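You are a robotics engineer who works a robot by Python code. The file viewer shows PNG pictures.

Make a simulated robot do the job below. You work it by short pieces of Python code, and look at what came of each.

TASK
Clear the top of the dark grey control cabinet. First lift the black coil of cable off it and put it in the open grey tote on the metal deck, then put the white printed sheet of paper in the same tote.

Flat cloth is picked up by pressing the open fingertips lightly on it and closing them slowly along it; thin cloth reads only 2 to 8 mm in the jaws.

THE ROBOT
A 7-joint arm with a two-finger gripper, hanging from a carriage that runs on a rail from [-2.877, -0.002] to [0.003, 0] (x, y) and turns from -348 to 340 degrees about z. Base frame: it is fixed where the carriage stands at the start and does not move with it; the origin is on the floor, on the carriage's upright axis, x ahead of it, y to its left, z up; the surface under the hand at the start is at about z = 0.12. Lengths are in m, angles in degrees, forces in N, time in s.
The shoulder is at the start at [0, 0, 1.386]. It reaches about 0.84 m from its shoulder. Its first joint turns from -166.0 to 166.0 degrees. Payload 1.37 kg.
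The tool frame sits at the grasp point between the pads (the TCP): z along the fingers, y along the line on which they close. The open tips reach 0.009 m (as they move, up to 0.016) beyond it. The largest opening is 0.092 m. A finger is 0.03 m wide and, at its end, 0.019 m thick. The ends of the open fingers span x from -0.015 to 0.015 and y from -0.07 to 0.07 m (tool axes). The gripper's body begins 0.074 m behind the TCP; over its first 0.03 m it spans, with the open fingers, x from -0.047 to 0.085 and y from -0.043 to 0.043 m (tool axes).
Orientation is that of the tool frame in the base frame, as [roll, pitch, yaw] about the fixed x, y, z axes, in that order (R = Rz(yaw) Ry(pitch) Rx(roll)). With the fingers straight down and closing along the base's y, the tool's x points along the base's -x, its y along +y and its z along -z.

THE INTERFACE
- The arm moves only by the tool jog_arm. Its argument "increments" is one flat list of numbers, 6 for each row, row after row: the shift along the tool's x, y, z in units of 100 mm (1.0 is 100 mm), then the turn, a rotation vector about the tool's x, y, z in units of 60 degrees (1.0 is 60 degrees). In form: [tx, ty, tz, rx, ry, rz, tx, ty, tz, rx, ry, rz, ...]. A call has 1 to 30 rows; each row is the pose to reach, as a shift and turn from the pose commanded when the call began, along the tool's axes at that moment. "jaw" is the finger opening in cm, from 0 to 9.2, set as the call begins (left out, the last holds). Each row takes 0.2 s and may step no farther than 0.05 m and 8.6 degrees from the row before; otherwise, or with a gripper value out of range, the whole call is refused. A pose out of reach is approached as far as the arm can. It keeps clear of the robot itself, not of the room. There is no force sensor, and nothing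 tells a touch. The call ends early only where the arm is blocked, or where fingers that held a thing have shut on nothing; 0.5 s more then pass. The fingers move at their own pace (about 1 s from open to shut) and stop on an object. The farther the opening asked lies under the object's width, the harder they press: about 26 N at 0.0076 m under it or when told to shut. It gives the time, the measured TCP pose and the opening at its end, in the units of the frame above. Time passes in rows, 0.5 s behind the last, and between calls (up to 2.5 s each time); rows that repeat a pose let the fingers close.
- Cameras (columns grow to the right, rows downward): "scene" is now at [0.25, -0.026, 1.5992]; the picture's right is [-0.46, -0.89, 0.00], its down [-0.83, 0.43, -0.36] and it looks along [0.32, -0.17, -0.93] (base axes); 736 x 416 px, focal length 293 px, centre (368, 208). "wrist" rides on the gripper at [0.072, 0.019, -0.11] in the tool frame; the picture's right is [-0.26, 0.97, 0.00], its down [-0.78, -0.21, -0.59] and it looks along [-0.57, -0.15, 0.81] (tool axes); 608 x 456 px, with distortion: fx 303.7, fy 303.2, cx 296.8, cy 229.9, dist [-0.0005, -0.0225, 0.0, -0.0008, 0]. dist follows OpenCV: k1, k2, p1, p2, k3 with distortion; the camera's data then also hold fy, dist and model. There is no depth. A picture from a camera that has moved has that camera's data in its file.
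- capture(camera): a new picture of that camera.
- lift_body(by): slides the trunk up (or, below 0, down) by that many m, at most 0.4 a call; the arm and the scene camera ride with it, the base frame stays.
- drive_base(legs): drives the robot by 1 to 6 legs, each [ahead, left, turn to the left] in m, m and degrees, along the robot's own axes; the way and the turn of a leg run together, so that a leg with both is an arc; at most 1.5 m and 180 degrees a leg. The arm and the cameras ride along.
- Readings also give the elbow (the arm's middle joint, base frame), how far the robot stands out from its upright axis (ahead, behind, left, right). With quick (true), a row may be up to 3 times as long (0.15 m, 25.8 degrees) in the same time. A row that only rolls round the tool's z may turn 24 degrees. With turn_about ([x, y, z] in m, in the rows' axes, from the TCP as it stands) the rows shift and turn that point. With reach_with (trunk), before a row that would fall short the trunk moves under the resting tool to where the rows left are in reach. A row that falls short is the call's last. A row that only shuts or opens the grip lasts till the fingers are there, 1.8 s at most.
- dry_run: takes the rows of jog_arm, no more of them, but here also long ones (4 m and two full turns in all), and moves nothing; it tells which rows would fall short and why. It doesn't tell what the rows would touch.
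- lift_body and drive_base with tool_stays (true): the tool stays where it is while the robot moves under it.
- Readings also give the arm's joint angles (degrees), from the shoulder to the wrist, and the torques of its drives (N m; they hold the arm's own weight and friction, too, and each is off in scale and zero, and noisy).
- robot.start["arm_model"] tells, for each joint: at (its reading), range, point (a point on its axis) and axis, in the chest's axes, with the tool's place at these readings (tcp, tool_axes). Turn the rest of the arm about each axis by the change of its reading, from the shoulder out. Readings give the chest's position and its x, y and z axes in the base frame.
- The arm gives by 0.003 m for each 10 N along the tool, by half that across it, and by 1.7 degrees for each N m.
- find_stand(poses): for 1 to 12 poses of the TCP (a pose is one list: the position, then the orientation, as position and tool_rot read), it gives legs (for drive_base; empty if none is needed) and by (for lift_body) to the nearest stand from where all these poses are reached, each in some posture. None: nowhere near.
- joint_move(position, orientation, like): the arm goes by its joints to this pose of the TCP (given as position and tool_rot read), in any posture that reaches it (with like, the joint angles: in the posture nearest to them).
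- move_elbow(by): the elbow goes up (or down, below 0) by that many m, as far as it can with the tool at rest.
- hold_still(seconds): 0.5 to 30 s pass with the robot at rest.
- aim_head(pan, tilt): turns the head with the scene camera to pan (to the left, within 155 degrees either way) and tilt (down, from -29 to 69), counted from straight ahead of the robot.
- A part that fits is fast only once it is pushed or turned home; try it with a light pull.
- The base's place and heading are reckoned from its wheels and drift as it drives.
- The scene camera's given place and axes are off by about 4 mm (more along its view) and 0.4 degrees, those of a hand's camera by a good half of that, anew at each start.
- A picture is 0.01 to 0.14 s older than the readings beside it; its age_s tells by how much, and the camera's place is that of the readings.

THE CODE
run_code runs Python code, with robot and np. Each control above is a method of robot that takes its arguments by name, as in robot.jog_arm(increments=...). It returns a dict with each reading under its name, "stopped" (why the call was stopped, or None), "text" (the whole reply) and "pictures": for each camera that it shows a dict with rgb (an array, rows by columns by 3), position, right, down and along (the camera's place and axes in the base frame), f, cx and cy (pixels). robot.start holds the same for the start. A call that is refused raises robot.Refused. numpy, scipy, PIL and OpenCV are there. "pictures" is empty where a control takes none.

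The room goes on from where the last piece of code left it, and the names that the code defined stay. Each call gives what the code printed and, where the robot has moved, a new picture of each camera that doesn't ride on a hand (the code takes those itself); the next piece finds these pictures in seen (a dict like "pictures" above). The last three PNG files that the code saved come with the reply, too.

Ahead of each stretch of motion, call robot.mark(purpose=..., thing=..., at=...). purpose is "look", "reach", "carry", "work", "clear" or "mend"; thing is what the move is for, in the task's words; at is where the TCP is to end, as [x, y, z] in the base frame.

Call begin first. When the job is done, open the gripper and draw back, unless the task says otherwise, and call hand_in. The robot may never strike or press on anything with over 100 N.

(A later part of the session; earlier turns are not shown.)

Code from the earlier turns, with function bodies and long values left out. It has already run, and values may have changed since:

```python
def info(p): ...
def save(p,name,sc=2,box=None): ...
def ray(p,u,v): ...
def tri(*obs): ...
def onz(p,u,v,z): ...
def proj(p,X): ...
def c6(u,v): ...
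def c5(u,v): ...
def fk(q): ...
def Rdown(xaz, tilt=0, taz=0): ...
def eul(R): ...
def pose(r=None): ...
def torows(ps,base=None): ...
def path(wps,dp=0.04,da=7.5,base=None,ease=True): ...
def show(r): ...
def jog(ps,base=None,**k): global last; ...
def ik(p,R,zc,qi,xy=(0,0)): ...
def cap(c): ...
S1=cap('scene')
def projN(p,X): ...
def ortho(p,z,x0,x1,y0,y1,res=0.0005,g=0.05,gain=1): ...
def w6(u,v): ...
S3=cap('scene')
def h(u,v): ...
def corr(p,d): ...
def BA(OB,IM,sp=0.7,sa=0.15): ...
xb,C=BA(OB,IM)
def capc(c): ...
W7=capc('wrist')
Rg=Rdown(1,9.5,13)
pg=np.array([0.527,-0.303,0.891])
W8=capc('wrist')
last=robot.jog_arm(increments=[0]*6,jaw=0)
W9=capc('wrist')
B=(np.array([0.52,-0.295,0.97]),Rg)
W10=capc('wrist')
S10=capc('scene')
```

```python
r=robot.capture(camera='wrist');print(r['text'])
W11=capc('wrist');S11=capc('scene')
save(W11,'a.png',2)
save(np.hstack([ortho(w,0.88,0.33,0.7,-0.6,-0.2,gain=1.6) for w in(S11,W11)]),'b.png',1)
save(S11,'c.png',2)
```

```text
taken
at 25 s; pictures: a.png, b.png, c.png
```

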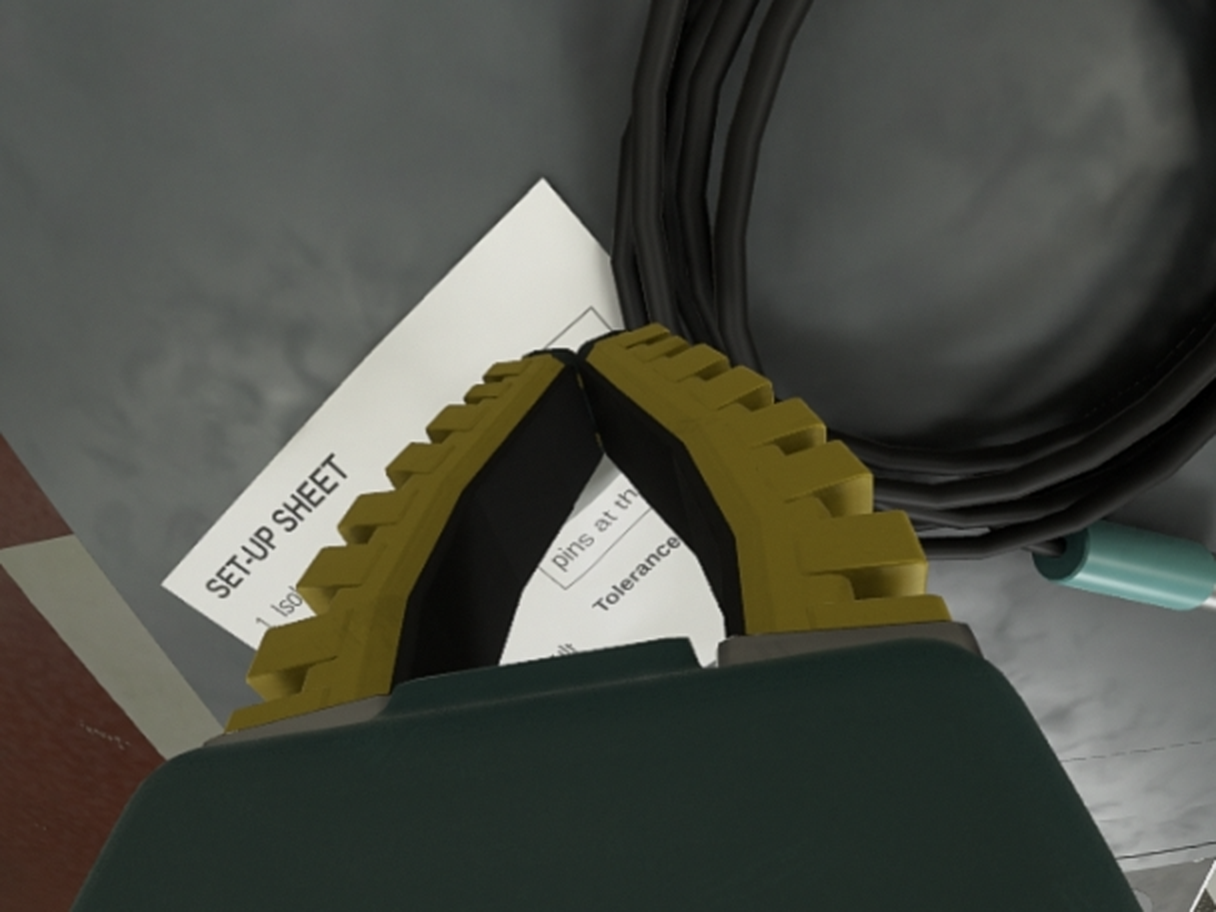

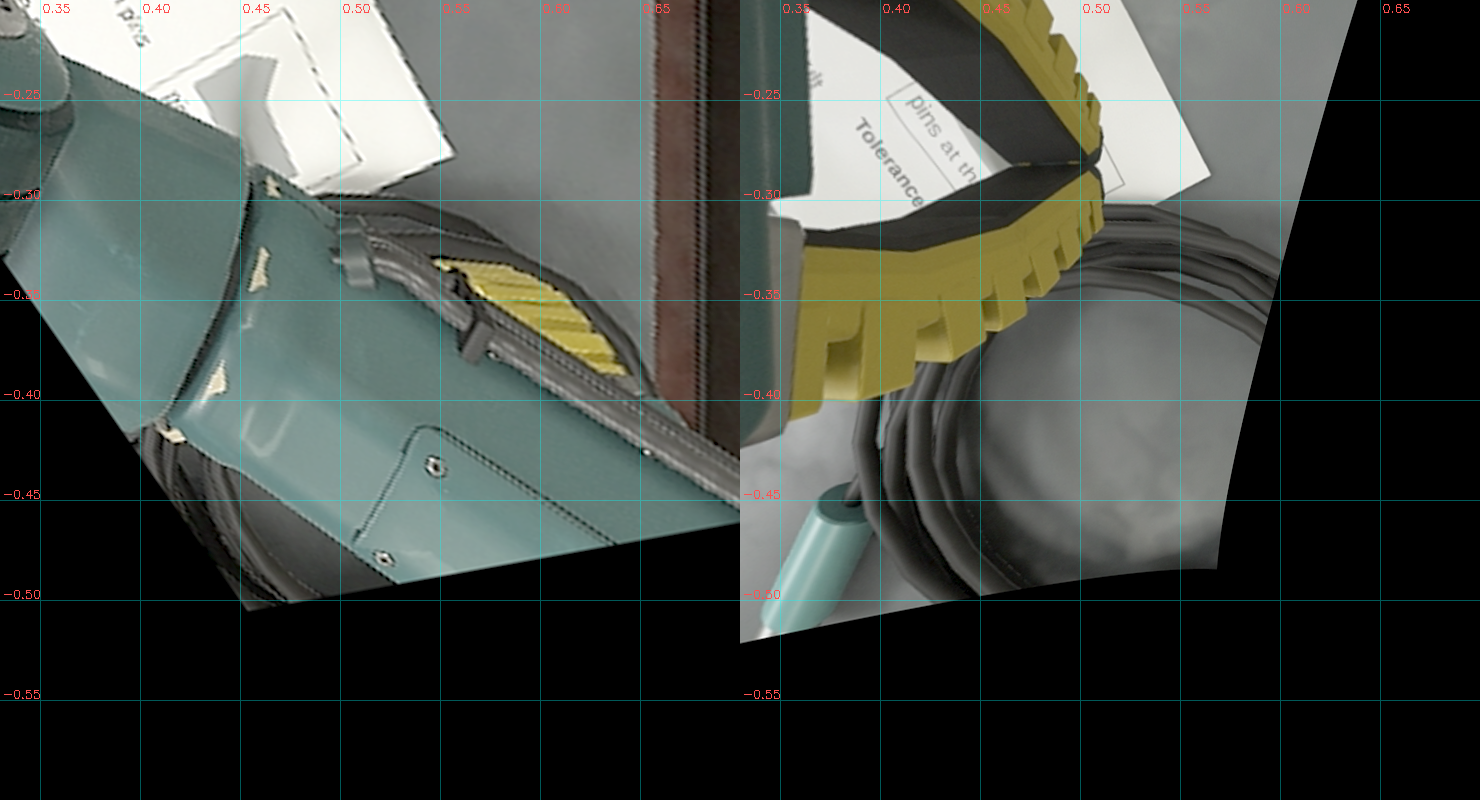

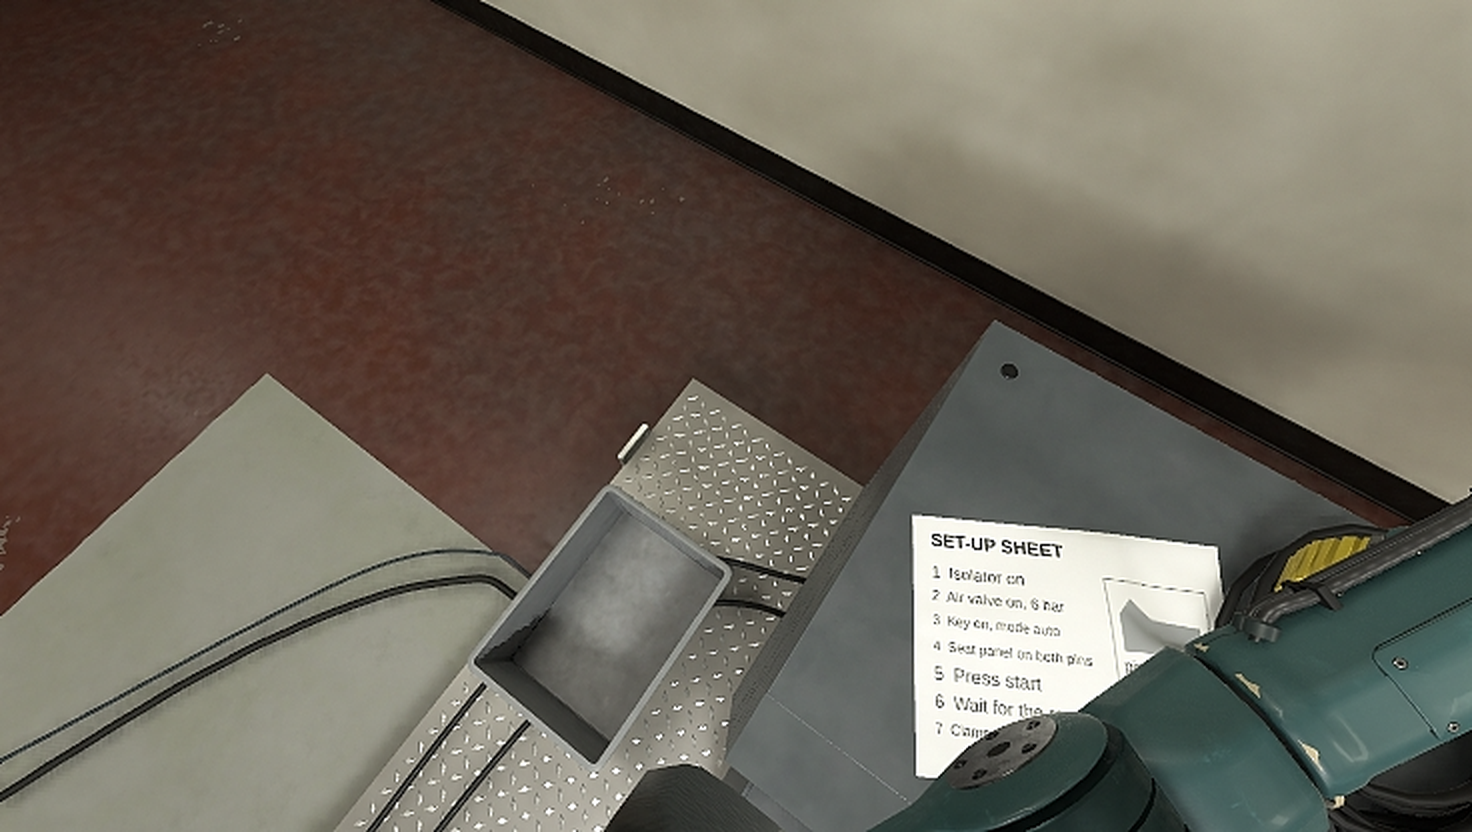

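```python
Rg=Rdown(-19,13.5,-21)
for z in (0.925,0.881):
    print(ik(np.array([0.557,-0.328,z]),Rg,1.198,np.array(last['joint angles'])))
    print(robot.dry_run(increments=torows(path([([0.557,-0.328,z],Rg)])))['text'])
ps=path([([0.555,-0.327,0.935],Rg)],dp=0.02,da=5)
d=robot.dry_run(increments=torows(ps))['text'];print(d)
if 'every row' in d:
    robot.mark(purpose='mend',thing='black coil of cable',at=[0.555,-0.327,0.935])
    jog(ps,jaw=6.6)
    W12=capc('wrist');save(W12,'a.png',2)
    save(np.hstack([ortho(W12,z,0.45,0.66,-0.44,-0.22,0.0003,g=0.02,gain=1.6) for z in(0.865,0.882)]),'b.png',1)
```

```text
(array([ 25.9,  68. ,  21.2,   2. ,   1.7, -77.8, 172. ]), 5.5)
every row is in reach
(array([ 25.9,  70.9,  11.7,   2. ,   1.8, -71.2, 172. ]), 4.7)
every row is in reach
would fall short: row 6 (row 6: joint 7 at its end (1 is at the shoulder); short by 0.004 m and 1.0 degrees; no clear posture reaches the last pose from here; it does with the tool turned by [6.0, -13.0, 3.0] degrees about the base axes; with reach_with the robot looks for a place from which the rows are in reach)
at 25 s; pictures: scene
```

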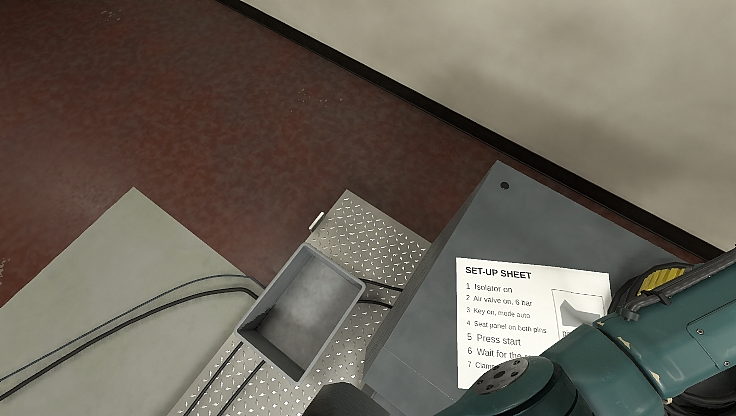

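```python
Rg=Rdown(-15,13,-18)
for z in (0.935,0.881): print(ik(np.array([0.554,-0.327,z]),Rg,1.198,np.array(last['joint angles'])))
ps=path([([0.553,-0.326,0.935],Rg)],dp=0.02,da=5)
d=robot.dry_run(increments=torows(ps))['text'];print(d)
if 'every row' in d:
    robot.mark(purpose='mend',thing='black coil of cable',at=[0.553,-0.326,0.935])
    jog(ps,jaw=6.6)
    W12=capc('wrist');save(W12,'a.png',2)
    save(np.hstack([ortho(W12,z,0.45,0.66,-0.44,-0.22,0.0003,g=0.02,gain=1.6) for z in(0.865,0.882)]),'b.png',1)
```

```text
(array([ 25.8,  63.1,  19.6,  16.5,   1.8, -86.3, 169.3]), 0.0)
(array([ 25.8,  63.3,  12.5,  16.4,   1.8, -79.4, 169.1]), 0.0)
every row is in reach
{'stopped': None, 'clock': 26.5, 'position': [0.5543, -0.3249, 0.9368], 'tool_rot': [179.3, -12.8, -15.0], 'gripper_width': 0.0658, 'joint angles': [25.4, 62.8, 20.6, 15.7, 1.6, -86.4, 169.6], 'joint torques': [0.01, 20.98, 13.66, 6.12, -0.81, 0.25, -0.04], 'elbow': [0.2723, -0.1275, 1.1454], 'chest position': [-0.0006, 0.0003, 1.1981]}
at 26 s; pictures: scene, a.png, b.png
```

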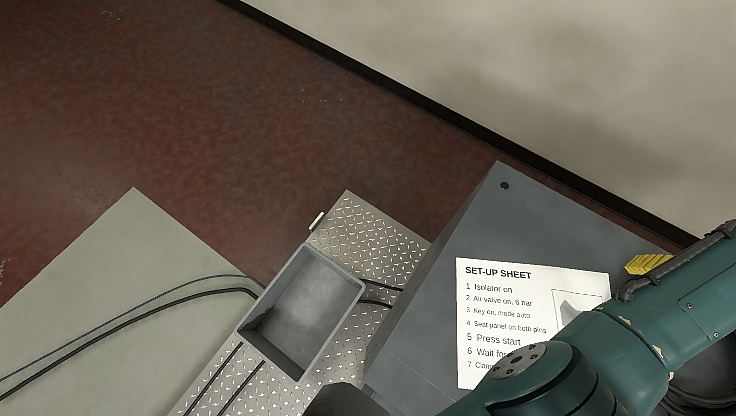

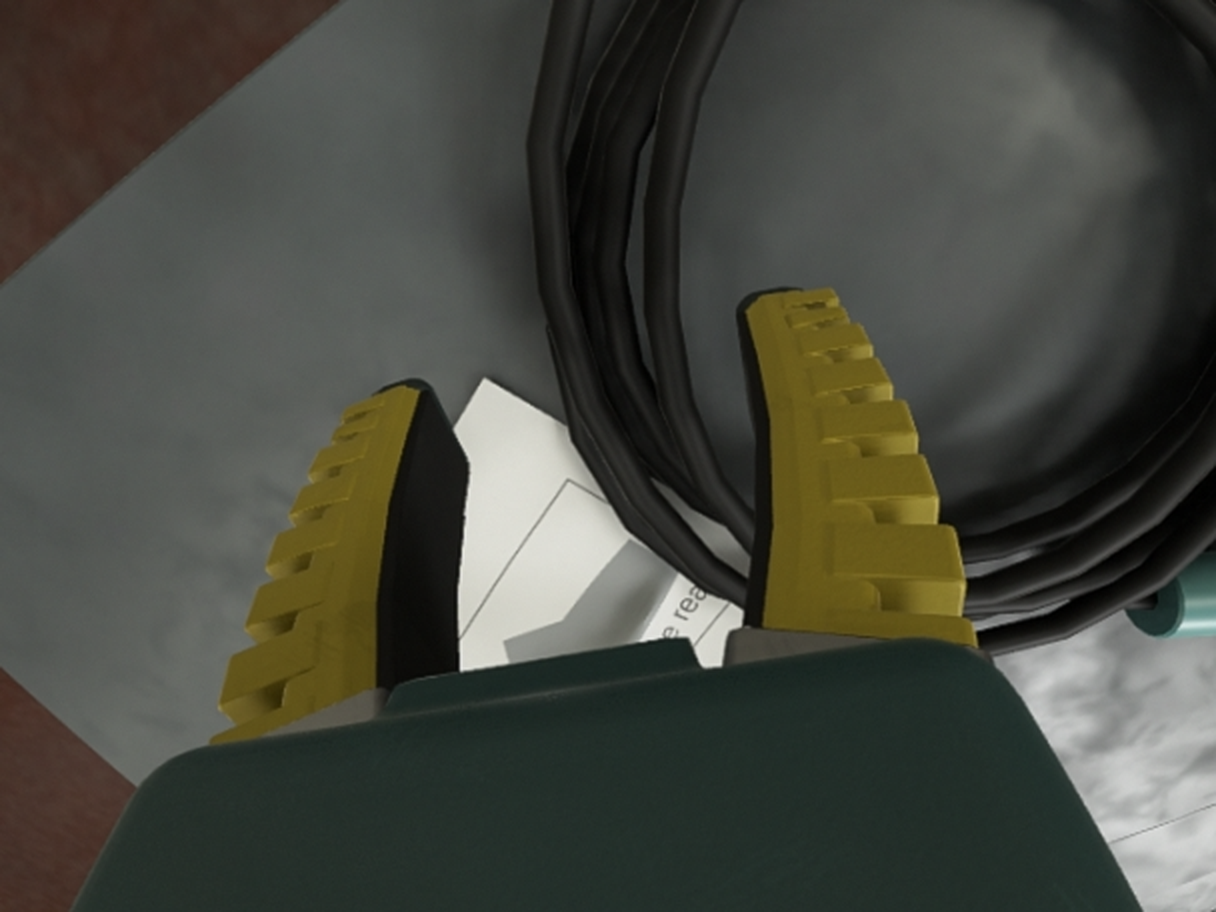

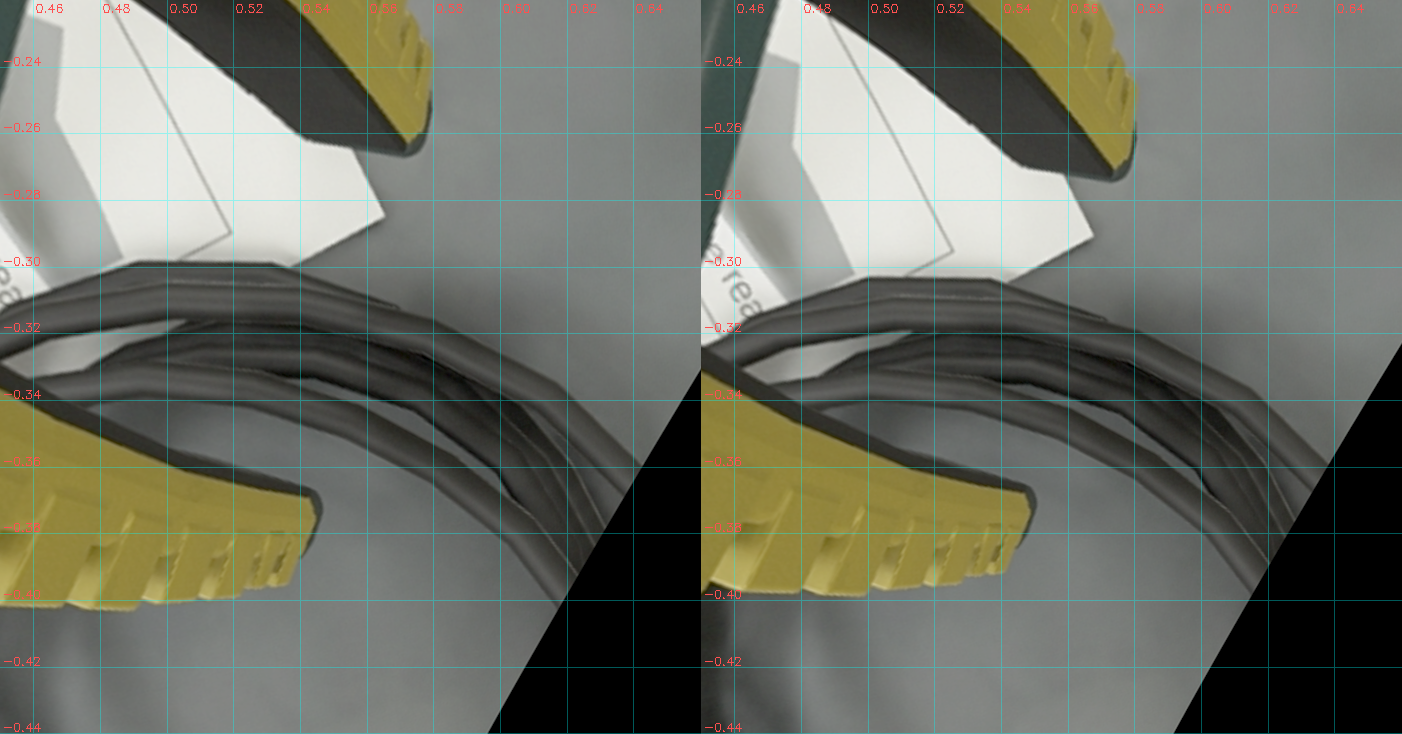

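```python
Rg=Rdown(-16,13.5,-19);pg=np.array([0.556,-0.331,0.880])
print(ik(pg,Rg,1.198,np.array(last['joint angles'])))
ps=path([([0.556,-0.330,0.905],Rg),(pg,Rg)],dp=0.012)
d=robot.dry_run(increments=torows(ps))['text'];print(d)
if 'every row' in d:
    robot.mark(purpose='reach',thing='black coil of cable',at=pg.tolist())
    jog(ps,jaw=6.0)
    W13=capc('wrist');save(W13,'a.png',2)
```

```text
(array([ 26. ,  65.3,  10.5,  15.2,   1.7, -77.6, 169.9]), 0.0)
every row is in reach
{'stopped': None, 'clock': 27.9, 'position': [0.5558, -0.3325, 0.882], 'tool_rot': [179.2, -13.7, -15.8], 'gripper_width': 0.0614, 'joint angles': [25.9, 65.5, 11.3, 14.9, 1.6, -78.1, 169.8], 'joint torques': [0.36, 18.33, 11.05, 4.27, -0.57, 0.86, 0.04], 'elbow': [0.2691, -0.1323, 1.1294], 'chest position': [0.0005, -0.0002, 1.1937]}
at 28 s; pictures: scene, a.png
```

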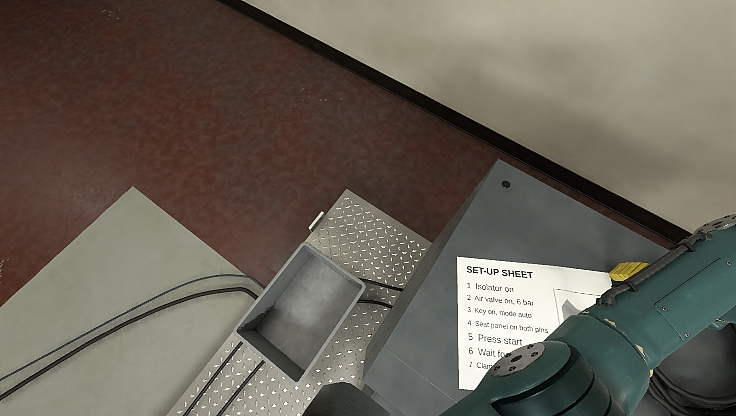

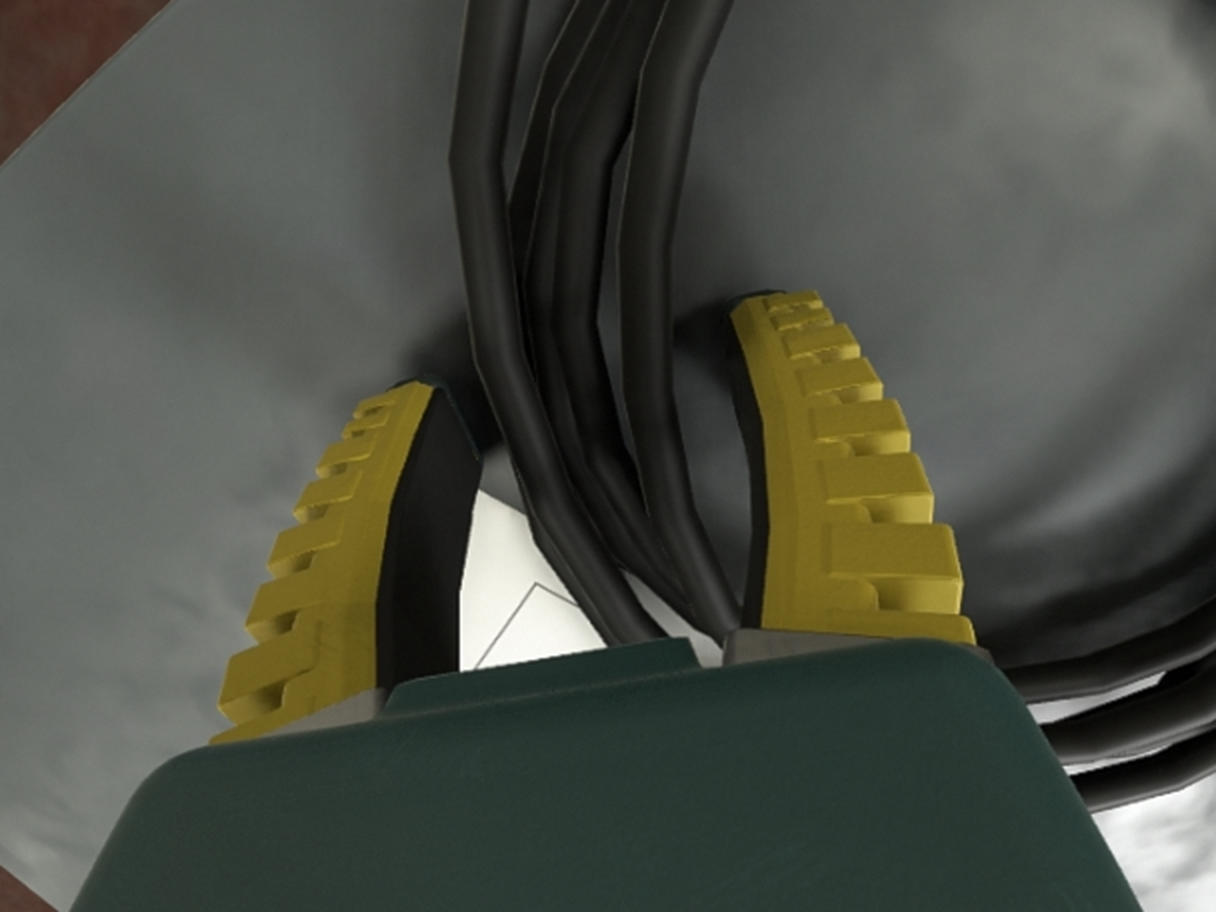

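```python
last=robot.jog_arm(increments=[0]*6,jaw=0);show(last)
W14=capc('wrist');G=pose()
B=(pg,Rg)
ps=path([([0.555,-0.330,0.91],Rg),([0.548,-0.32,0.955],Rg)],dp=0.013,base=B)
d=robot.dry_run(increments=torows(ps,B))['text'];print(d)
if 'every row' in d:
    robot.mark(purpose='carry',thing='black coil of cable',at=[0.548,-0.32,0.955])
    jog(ps,base=B);B=ps[-1]
    W15=capc('wrist')
    save(np.hstack([W14['rgb'],W15['rgb']]),'a.png',1.4)
```

```text
{'stopped': None, 'clock': 29.1, 'position': [0.5585, -0.3298, 0.8839], 'tool_rot': [179.3, -14.1, -15.8], 'gripper_width': 0.0255, 'joint angles': [25.8, 64.5, 12.5, 15.2, 1.6, -78.1, 170.0], 'joint torques': [1.08, 17.07, 10.61, 4.15, -1.05, 0.49, -0.12], 'elbow': [0.2686, -0.1324, 1.1239], 'chest position': [0.0008, 0.0, 1.1927]}
every row is in reach
{'stopped': None, 'clock': 32.5, 'position': [0.5481, -0.3205, 0.9556], 'tool_rot': [179.4, -13.9, -15.9], 'gripper_width': 0.0253, 'joint angles': [25.4, 57.2, 28.7, 19.0, 1.7, -91.2, 170.8], 'joint torques': [-0.11, 23.78, 16.16, 7.76, -1.57, 0.67, -0.14], 'elbow': [0.2632, -0.1226, 1.1333], 'chest position': [-0.001, 0.0003, 1.1931]}
at 33 s; pictures: scene, a.png
```

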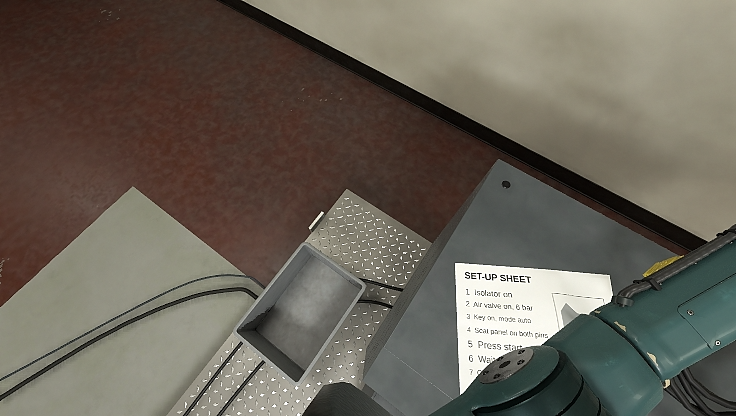

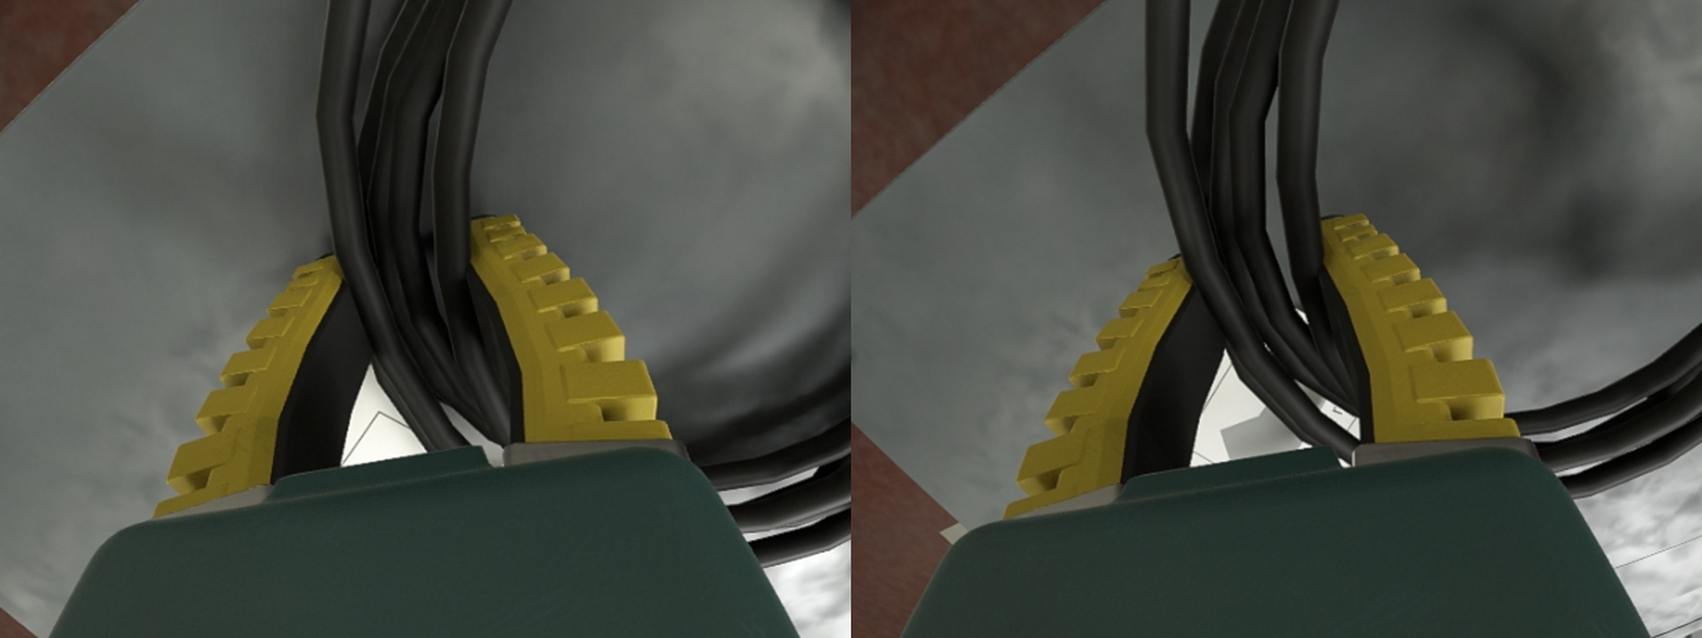

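```python
W16=capc('wrist');S16=capc('scene')
save(np.hstack([W16['rgb'],np.clip(np.abs(W16['rgb'].astype(int)-W15['rgb'])*5,0,255).astype('uint8')]),'a.png',1.4)
save(S16,'b.png',4,(436,150,736,416))
# tote rim edges by subpixel profile
from scipy.ndimage import map_coordinates,gaussian_filter1d
def prof(p,z,axis,a0,a1,b0,b1):
    a=np.arange(a0,a1,0.0005);b=np.linspace(b0,b1,200);A,Bb=np.meshgrid(a,b)
    X=np.stack([A,Bb,A*0+z] if axis==0 else [Bb,A,A*0+z],-1);u,v=projN(p,X)
    g=map_coordinates(p['rgb'].astype(float).mean(2),[v,u],order=1).mean(0)
    d=np.abs(gaussian_filter1d(g,3,order=1));return a[d.argmax()]
for k,p in [('S1',corr(S1,xb[:6])),('S3',corr(S3,xb[:6])),('S11',S11),('S16',S16)]:
    e=[prof(p,.3,0,-.056,-.03,.15,.33),prof(p,.3,0,.326,.339,.14,.25),prof(p,.3,1,.116,.135,0,.25),prof(p,.3,1,.385,.407,0,.3)]
    print(k,np.array(e),e[1]-e[0],e[3]-e[2],p['position'])
```

```text
S1 [-0.044   0.3345  0.1215  0.4005] 0.3785 0.279 [0.2424 0.0251 1.6016]
S3 [-0.045   0.3345  0.121   0.401 ] 0.3795 0.28 [0.2424 0.0251 1.4146]
S11 [-0.0445  0.335   0.121   0.401 ] 0.3795 0.28 [0.2424 0.0251 1.4146]
S16 [-0.0445  0.3345  0.121   0.401 ] 0.379 0.28 [0.2422 0.0253 1.4093]
at 33 s; pictures: a.png, b.png
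```

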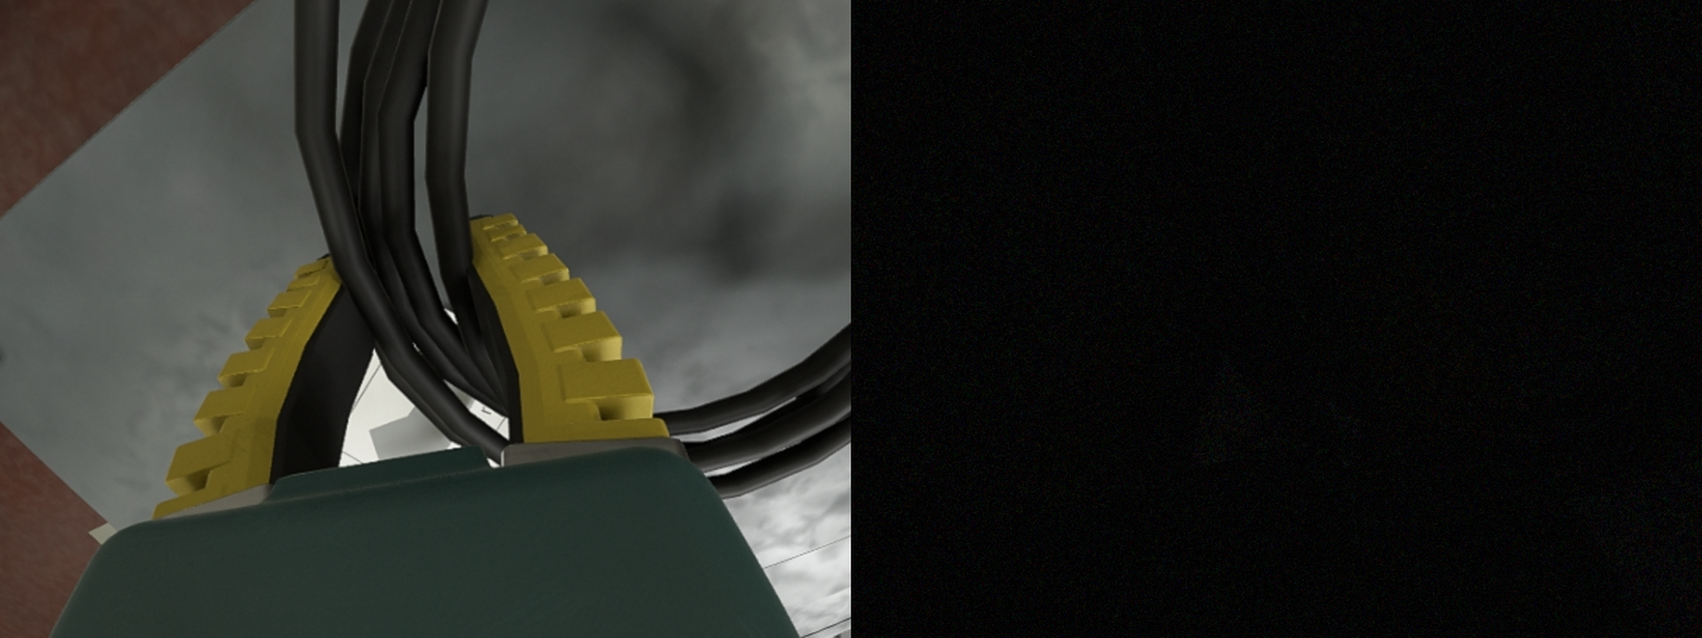

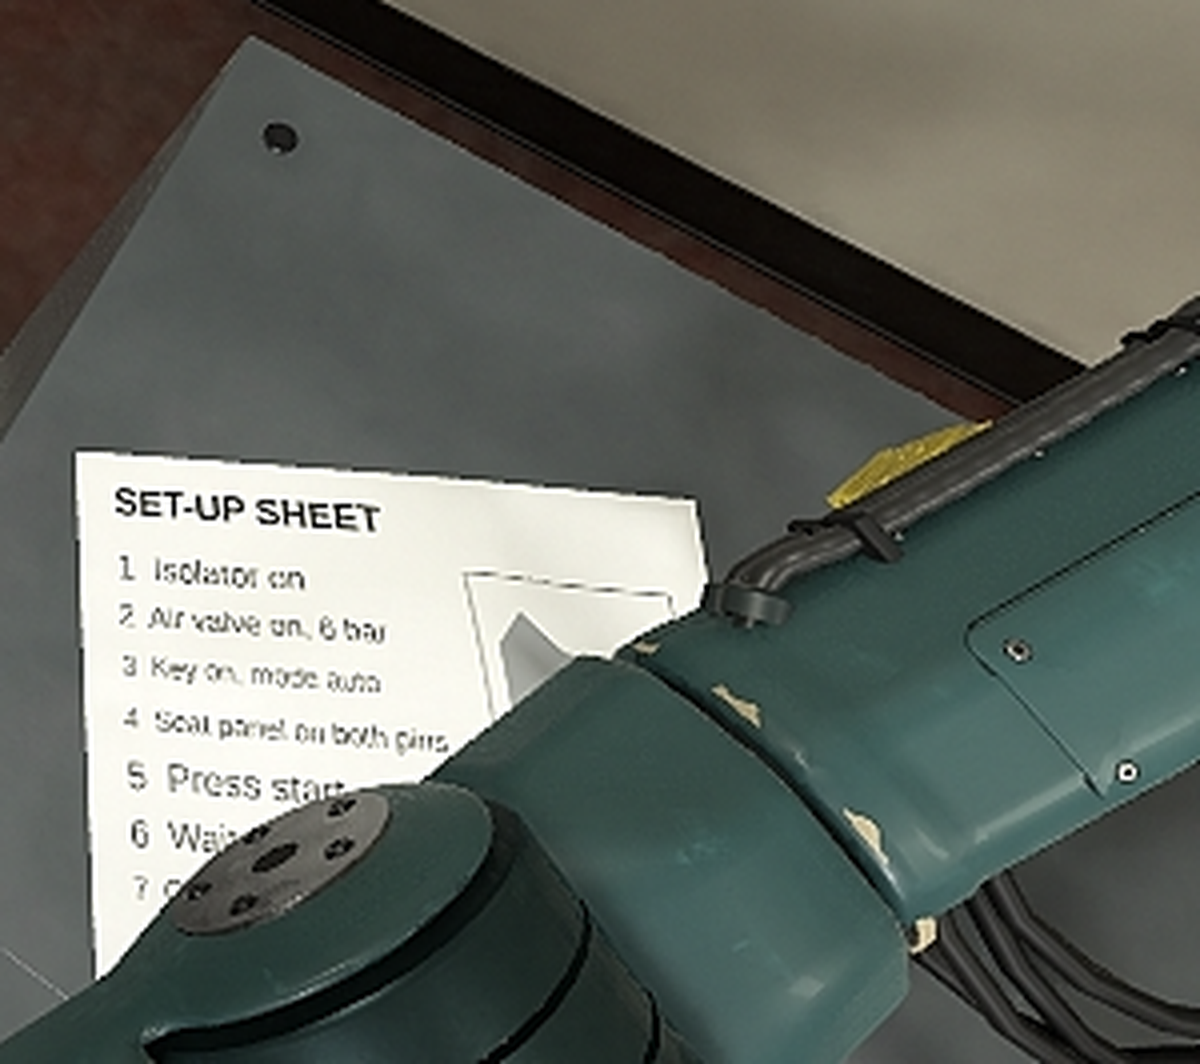

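```python
save(np.hstack([ortho(C[k],0.865,-0.05,0.3,-0.2,0.1,0.0007,gain=1.4) for k in('S0','S1','S3')]),'a.png',1)
def pol(az,r,z): return [r*np.cos(np.radians(az)),r*np.sin(np.radians(az)),z]
wps=[(pol(-27,0.61,1.0),Rdown(-10,9,-15)),(pol(-15,0.585,1.02),Rdown(5,7,0)),(pol(10,0.57,1.02),Rdown(35,6,25)),(pol(35,0.54,0.995),Rdown(66,5,50)),(pol(52,0.47,0.87),Rdown(88,4,70)),(pol(66,0.36,0.68),Rdown(107,3,90)),(pol(75,0.26,0.52),Rdown(119,3,110)),([0.04,0.21,0.43],Rdown(124,3,124))]
ps=path(wps,dp=0.036,da=5,base=B);print(len(ps))
q=np.array(last['joint angles'])
for i,(p,R) in enumerate(ps):
    q,e=ik(p,R,1.193,q)
    if i%4==0 or i==len(ps)-1:
        pts=fk(q)[2]+[0,0,1.193];print(i,p.round(2),q,e,pts[2].round(2),pts[3].round(2),(p+R@[-.16,.26,.03]).round(2))
print(robot.dry_run(increments=torows(ps[1::2]+[ps[-1]],B))['text'])
```

```text
41
0 [ 0.55 -0.31  0.97] [ 24.5  57.6  30.5  18.8   1.4 -94.8 170.1] 0.0 [ 0.12 -0.05  1.11] [ 0.26 -0.12  1.14] [ 0.34 -0.52  0.91]
4 [ 0.56 -0.18  1.02] [  12.5   54.8   39.7   20.3    1.2 -107.4  166.4] 0.0 [ 0.12 -0.03  1.1 ] [ 0.27 -0.06  1.15] [ 0.41 -0.45  0.97]
8 [ 0.56 -0.04  1.02] [  -1.9   46.2   48.    24.8    1.1 -112.6  163.9] 0.0 [0.11 0.   1.09] [0.27 0.01 1.13] [ 0.5  -0.33  0.98]
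12 [0.56 0.1  1.02] [ -16.2   49.1   45.5   23.1    1.  -111.8  161. ] 0.0 [0.11 0.03 1.09] [0.26 0.08 1.14] [ 0.59 -0.2   0.98]
16 [0.5  0.24 1.01] [ -31.8   44.1   49.    25.5    0.8 -113.1  158.3] 0.0 [0.09 0.06 1.08] [0.22 0.14 1.12] [ 0.62 -0.04  0.97]
20 [0.41 0.33 0.98] [ -45.1   29.9   58.2   31.6    0.8 -115.   154.4] 0.0 [0.05 0.06 1.06] [0.17 0.17 1.09] [0.61 0.1  0.94]
24 [0.3  0.37 0.88] [ -57.9    6.5   63.8   43.5    0.8 -109.8  151.8] 0.0 [0.01 0.01 1.04] [0.09 0.15 1.02] [0.55 0.2  0.85]
28 [0.21 0.36 0.77] [-67.7 -14.   63.1  53.7   0.7 -99.4 149.8] 0.0 [-0.01 -0.03  1.04] [0.04 0.1  0.97] [0.49 0.24 0.74]
32 [0.13 0.32 0.66] [-77.  -25.1  55.4  55.7   0.8 -83.2 148.1] 0.0 [-0.01 -0.06  1.05] [0.01 0.04 0.93] [0.43 0.25 0.62]
36 [0.07 0.26 0.54] [-86.  -27.6  43.2  50.2   1.2 -63.1 147.8] 0.0 [-0.01 -0.07  1.05] [0.   0.   0.91] [0.38 0.24 0.5 ]
40 [0.04 0.21 0.43] [-94.  -12.3  22.1  32.5   2.4 -39.8 148.2] 0.0 [ 0.   -0.03  1.04] [-0.    0.03  0.89] [0.34 0.22 0.39]
every row is in reach
at 33 s; pictures: scene, a.png
```

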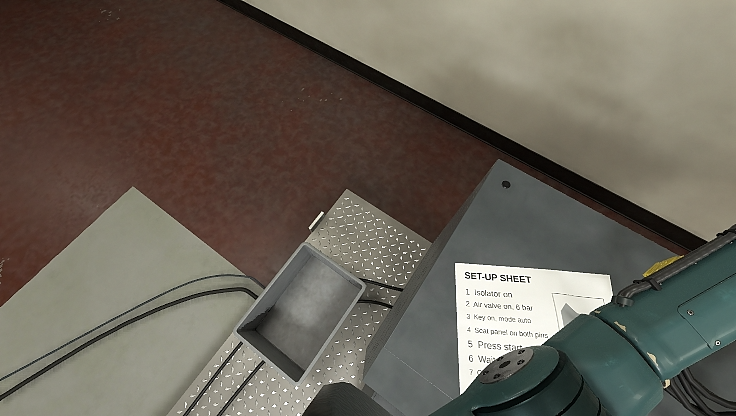

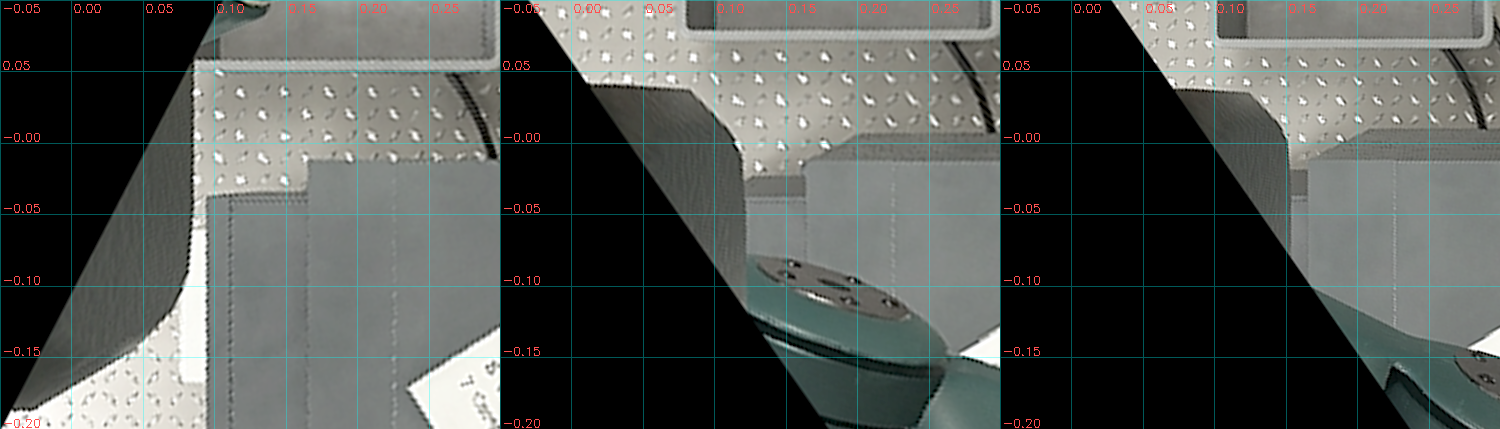

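```python
ps=path(wps[:6],dp=0.0405,da=6,base=B);print(len(ps))
assert len(ps)<=30
d=robot.dry_run(increments=torows(ps,B))['text'];print(d)
assert 'every row' in d
robot.mark(purpose='carry',thing='black coil of cable',at=[float(x) for x in ps[-1][0]])
jog(ps,base=B);B=ps[-1]
W17=capc('wrist');S17=capc('scene');T17=pose();print(last['stands out'])
save(W17,'a.png',2);save(S17,'b.png',4,(150,130,480,416))
```

```text
29
every row is in reach
{'stopped': None, 'clock': 39.2, 'position': [0.1476, 0.3292, 0.6747], 'tool_rot': [179.5, -2.5, 107.2], 'gripper_width': 0.0253, 'joint angles': [-74.7, -20.9, 52.6, 58.2, 0.9, -87.6, 147.5], 'joint torques': [0.28, 10.66, 13.86, 7.17, -1.52, 0.37, -0.08], 'elbow': [0.0156, 0.054, 0.9314], 'chest position': [-0.0009, -0.0001, 1.1931]}
[0.32, 0.094, 0.423, 0.131]
at 39 s; pictures: scene, a.png, b.png
```

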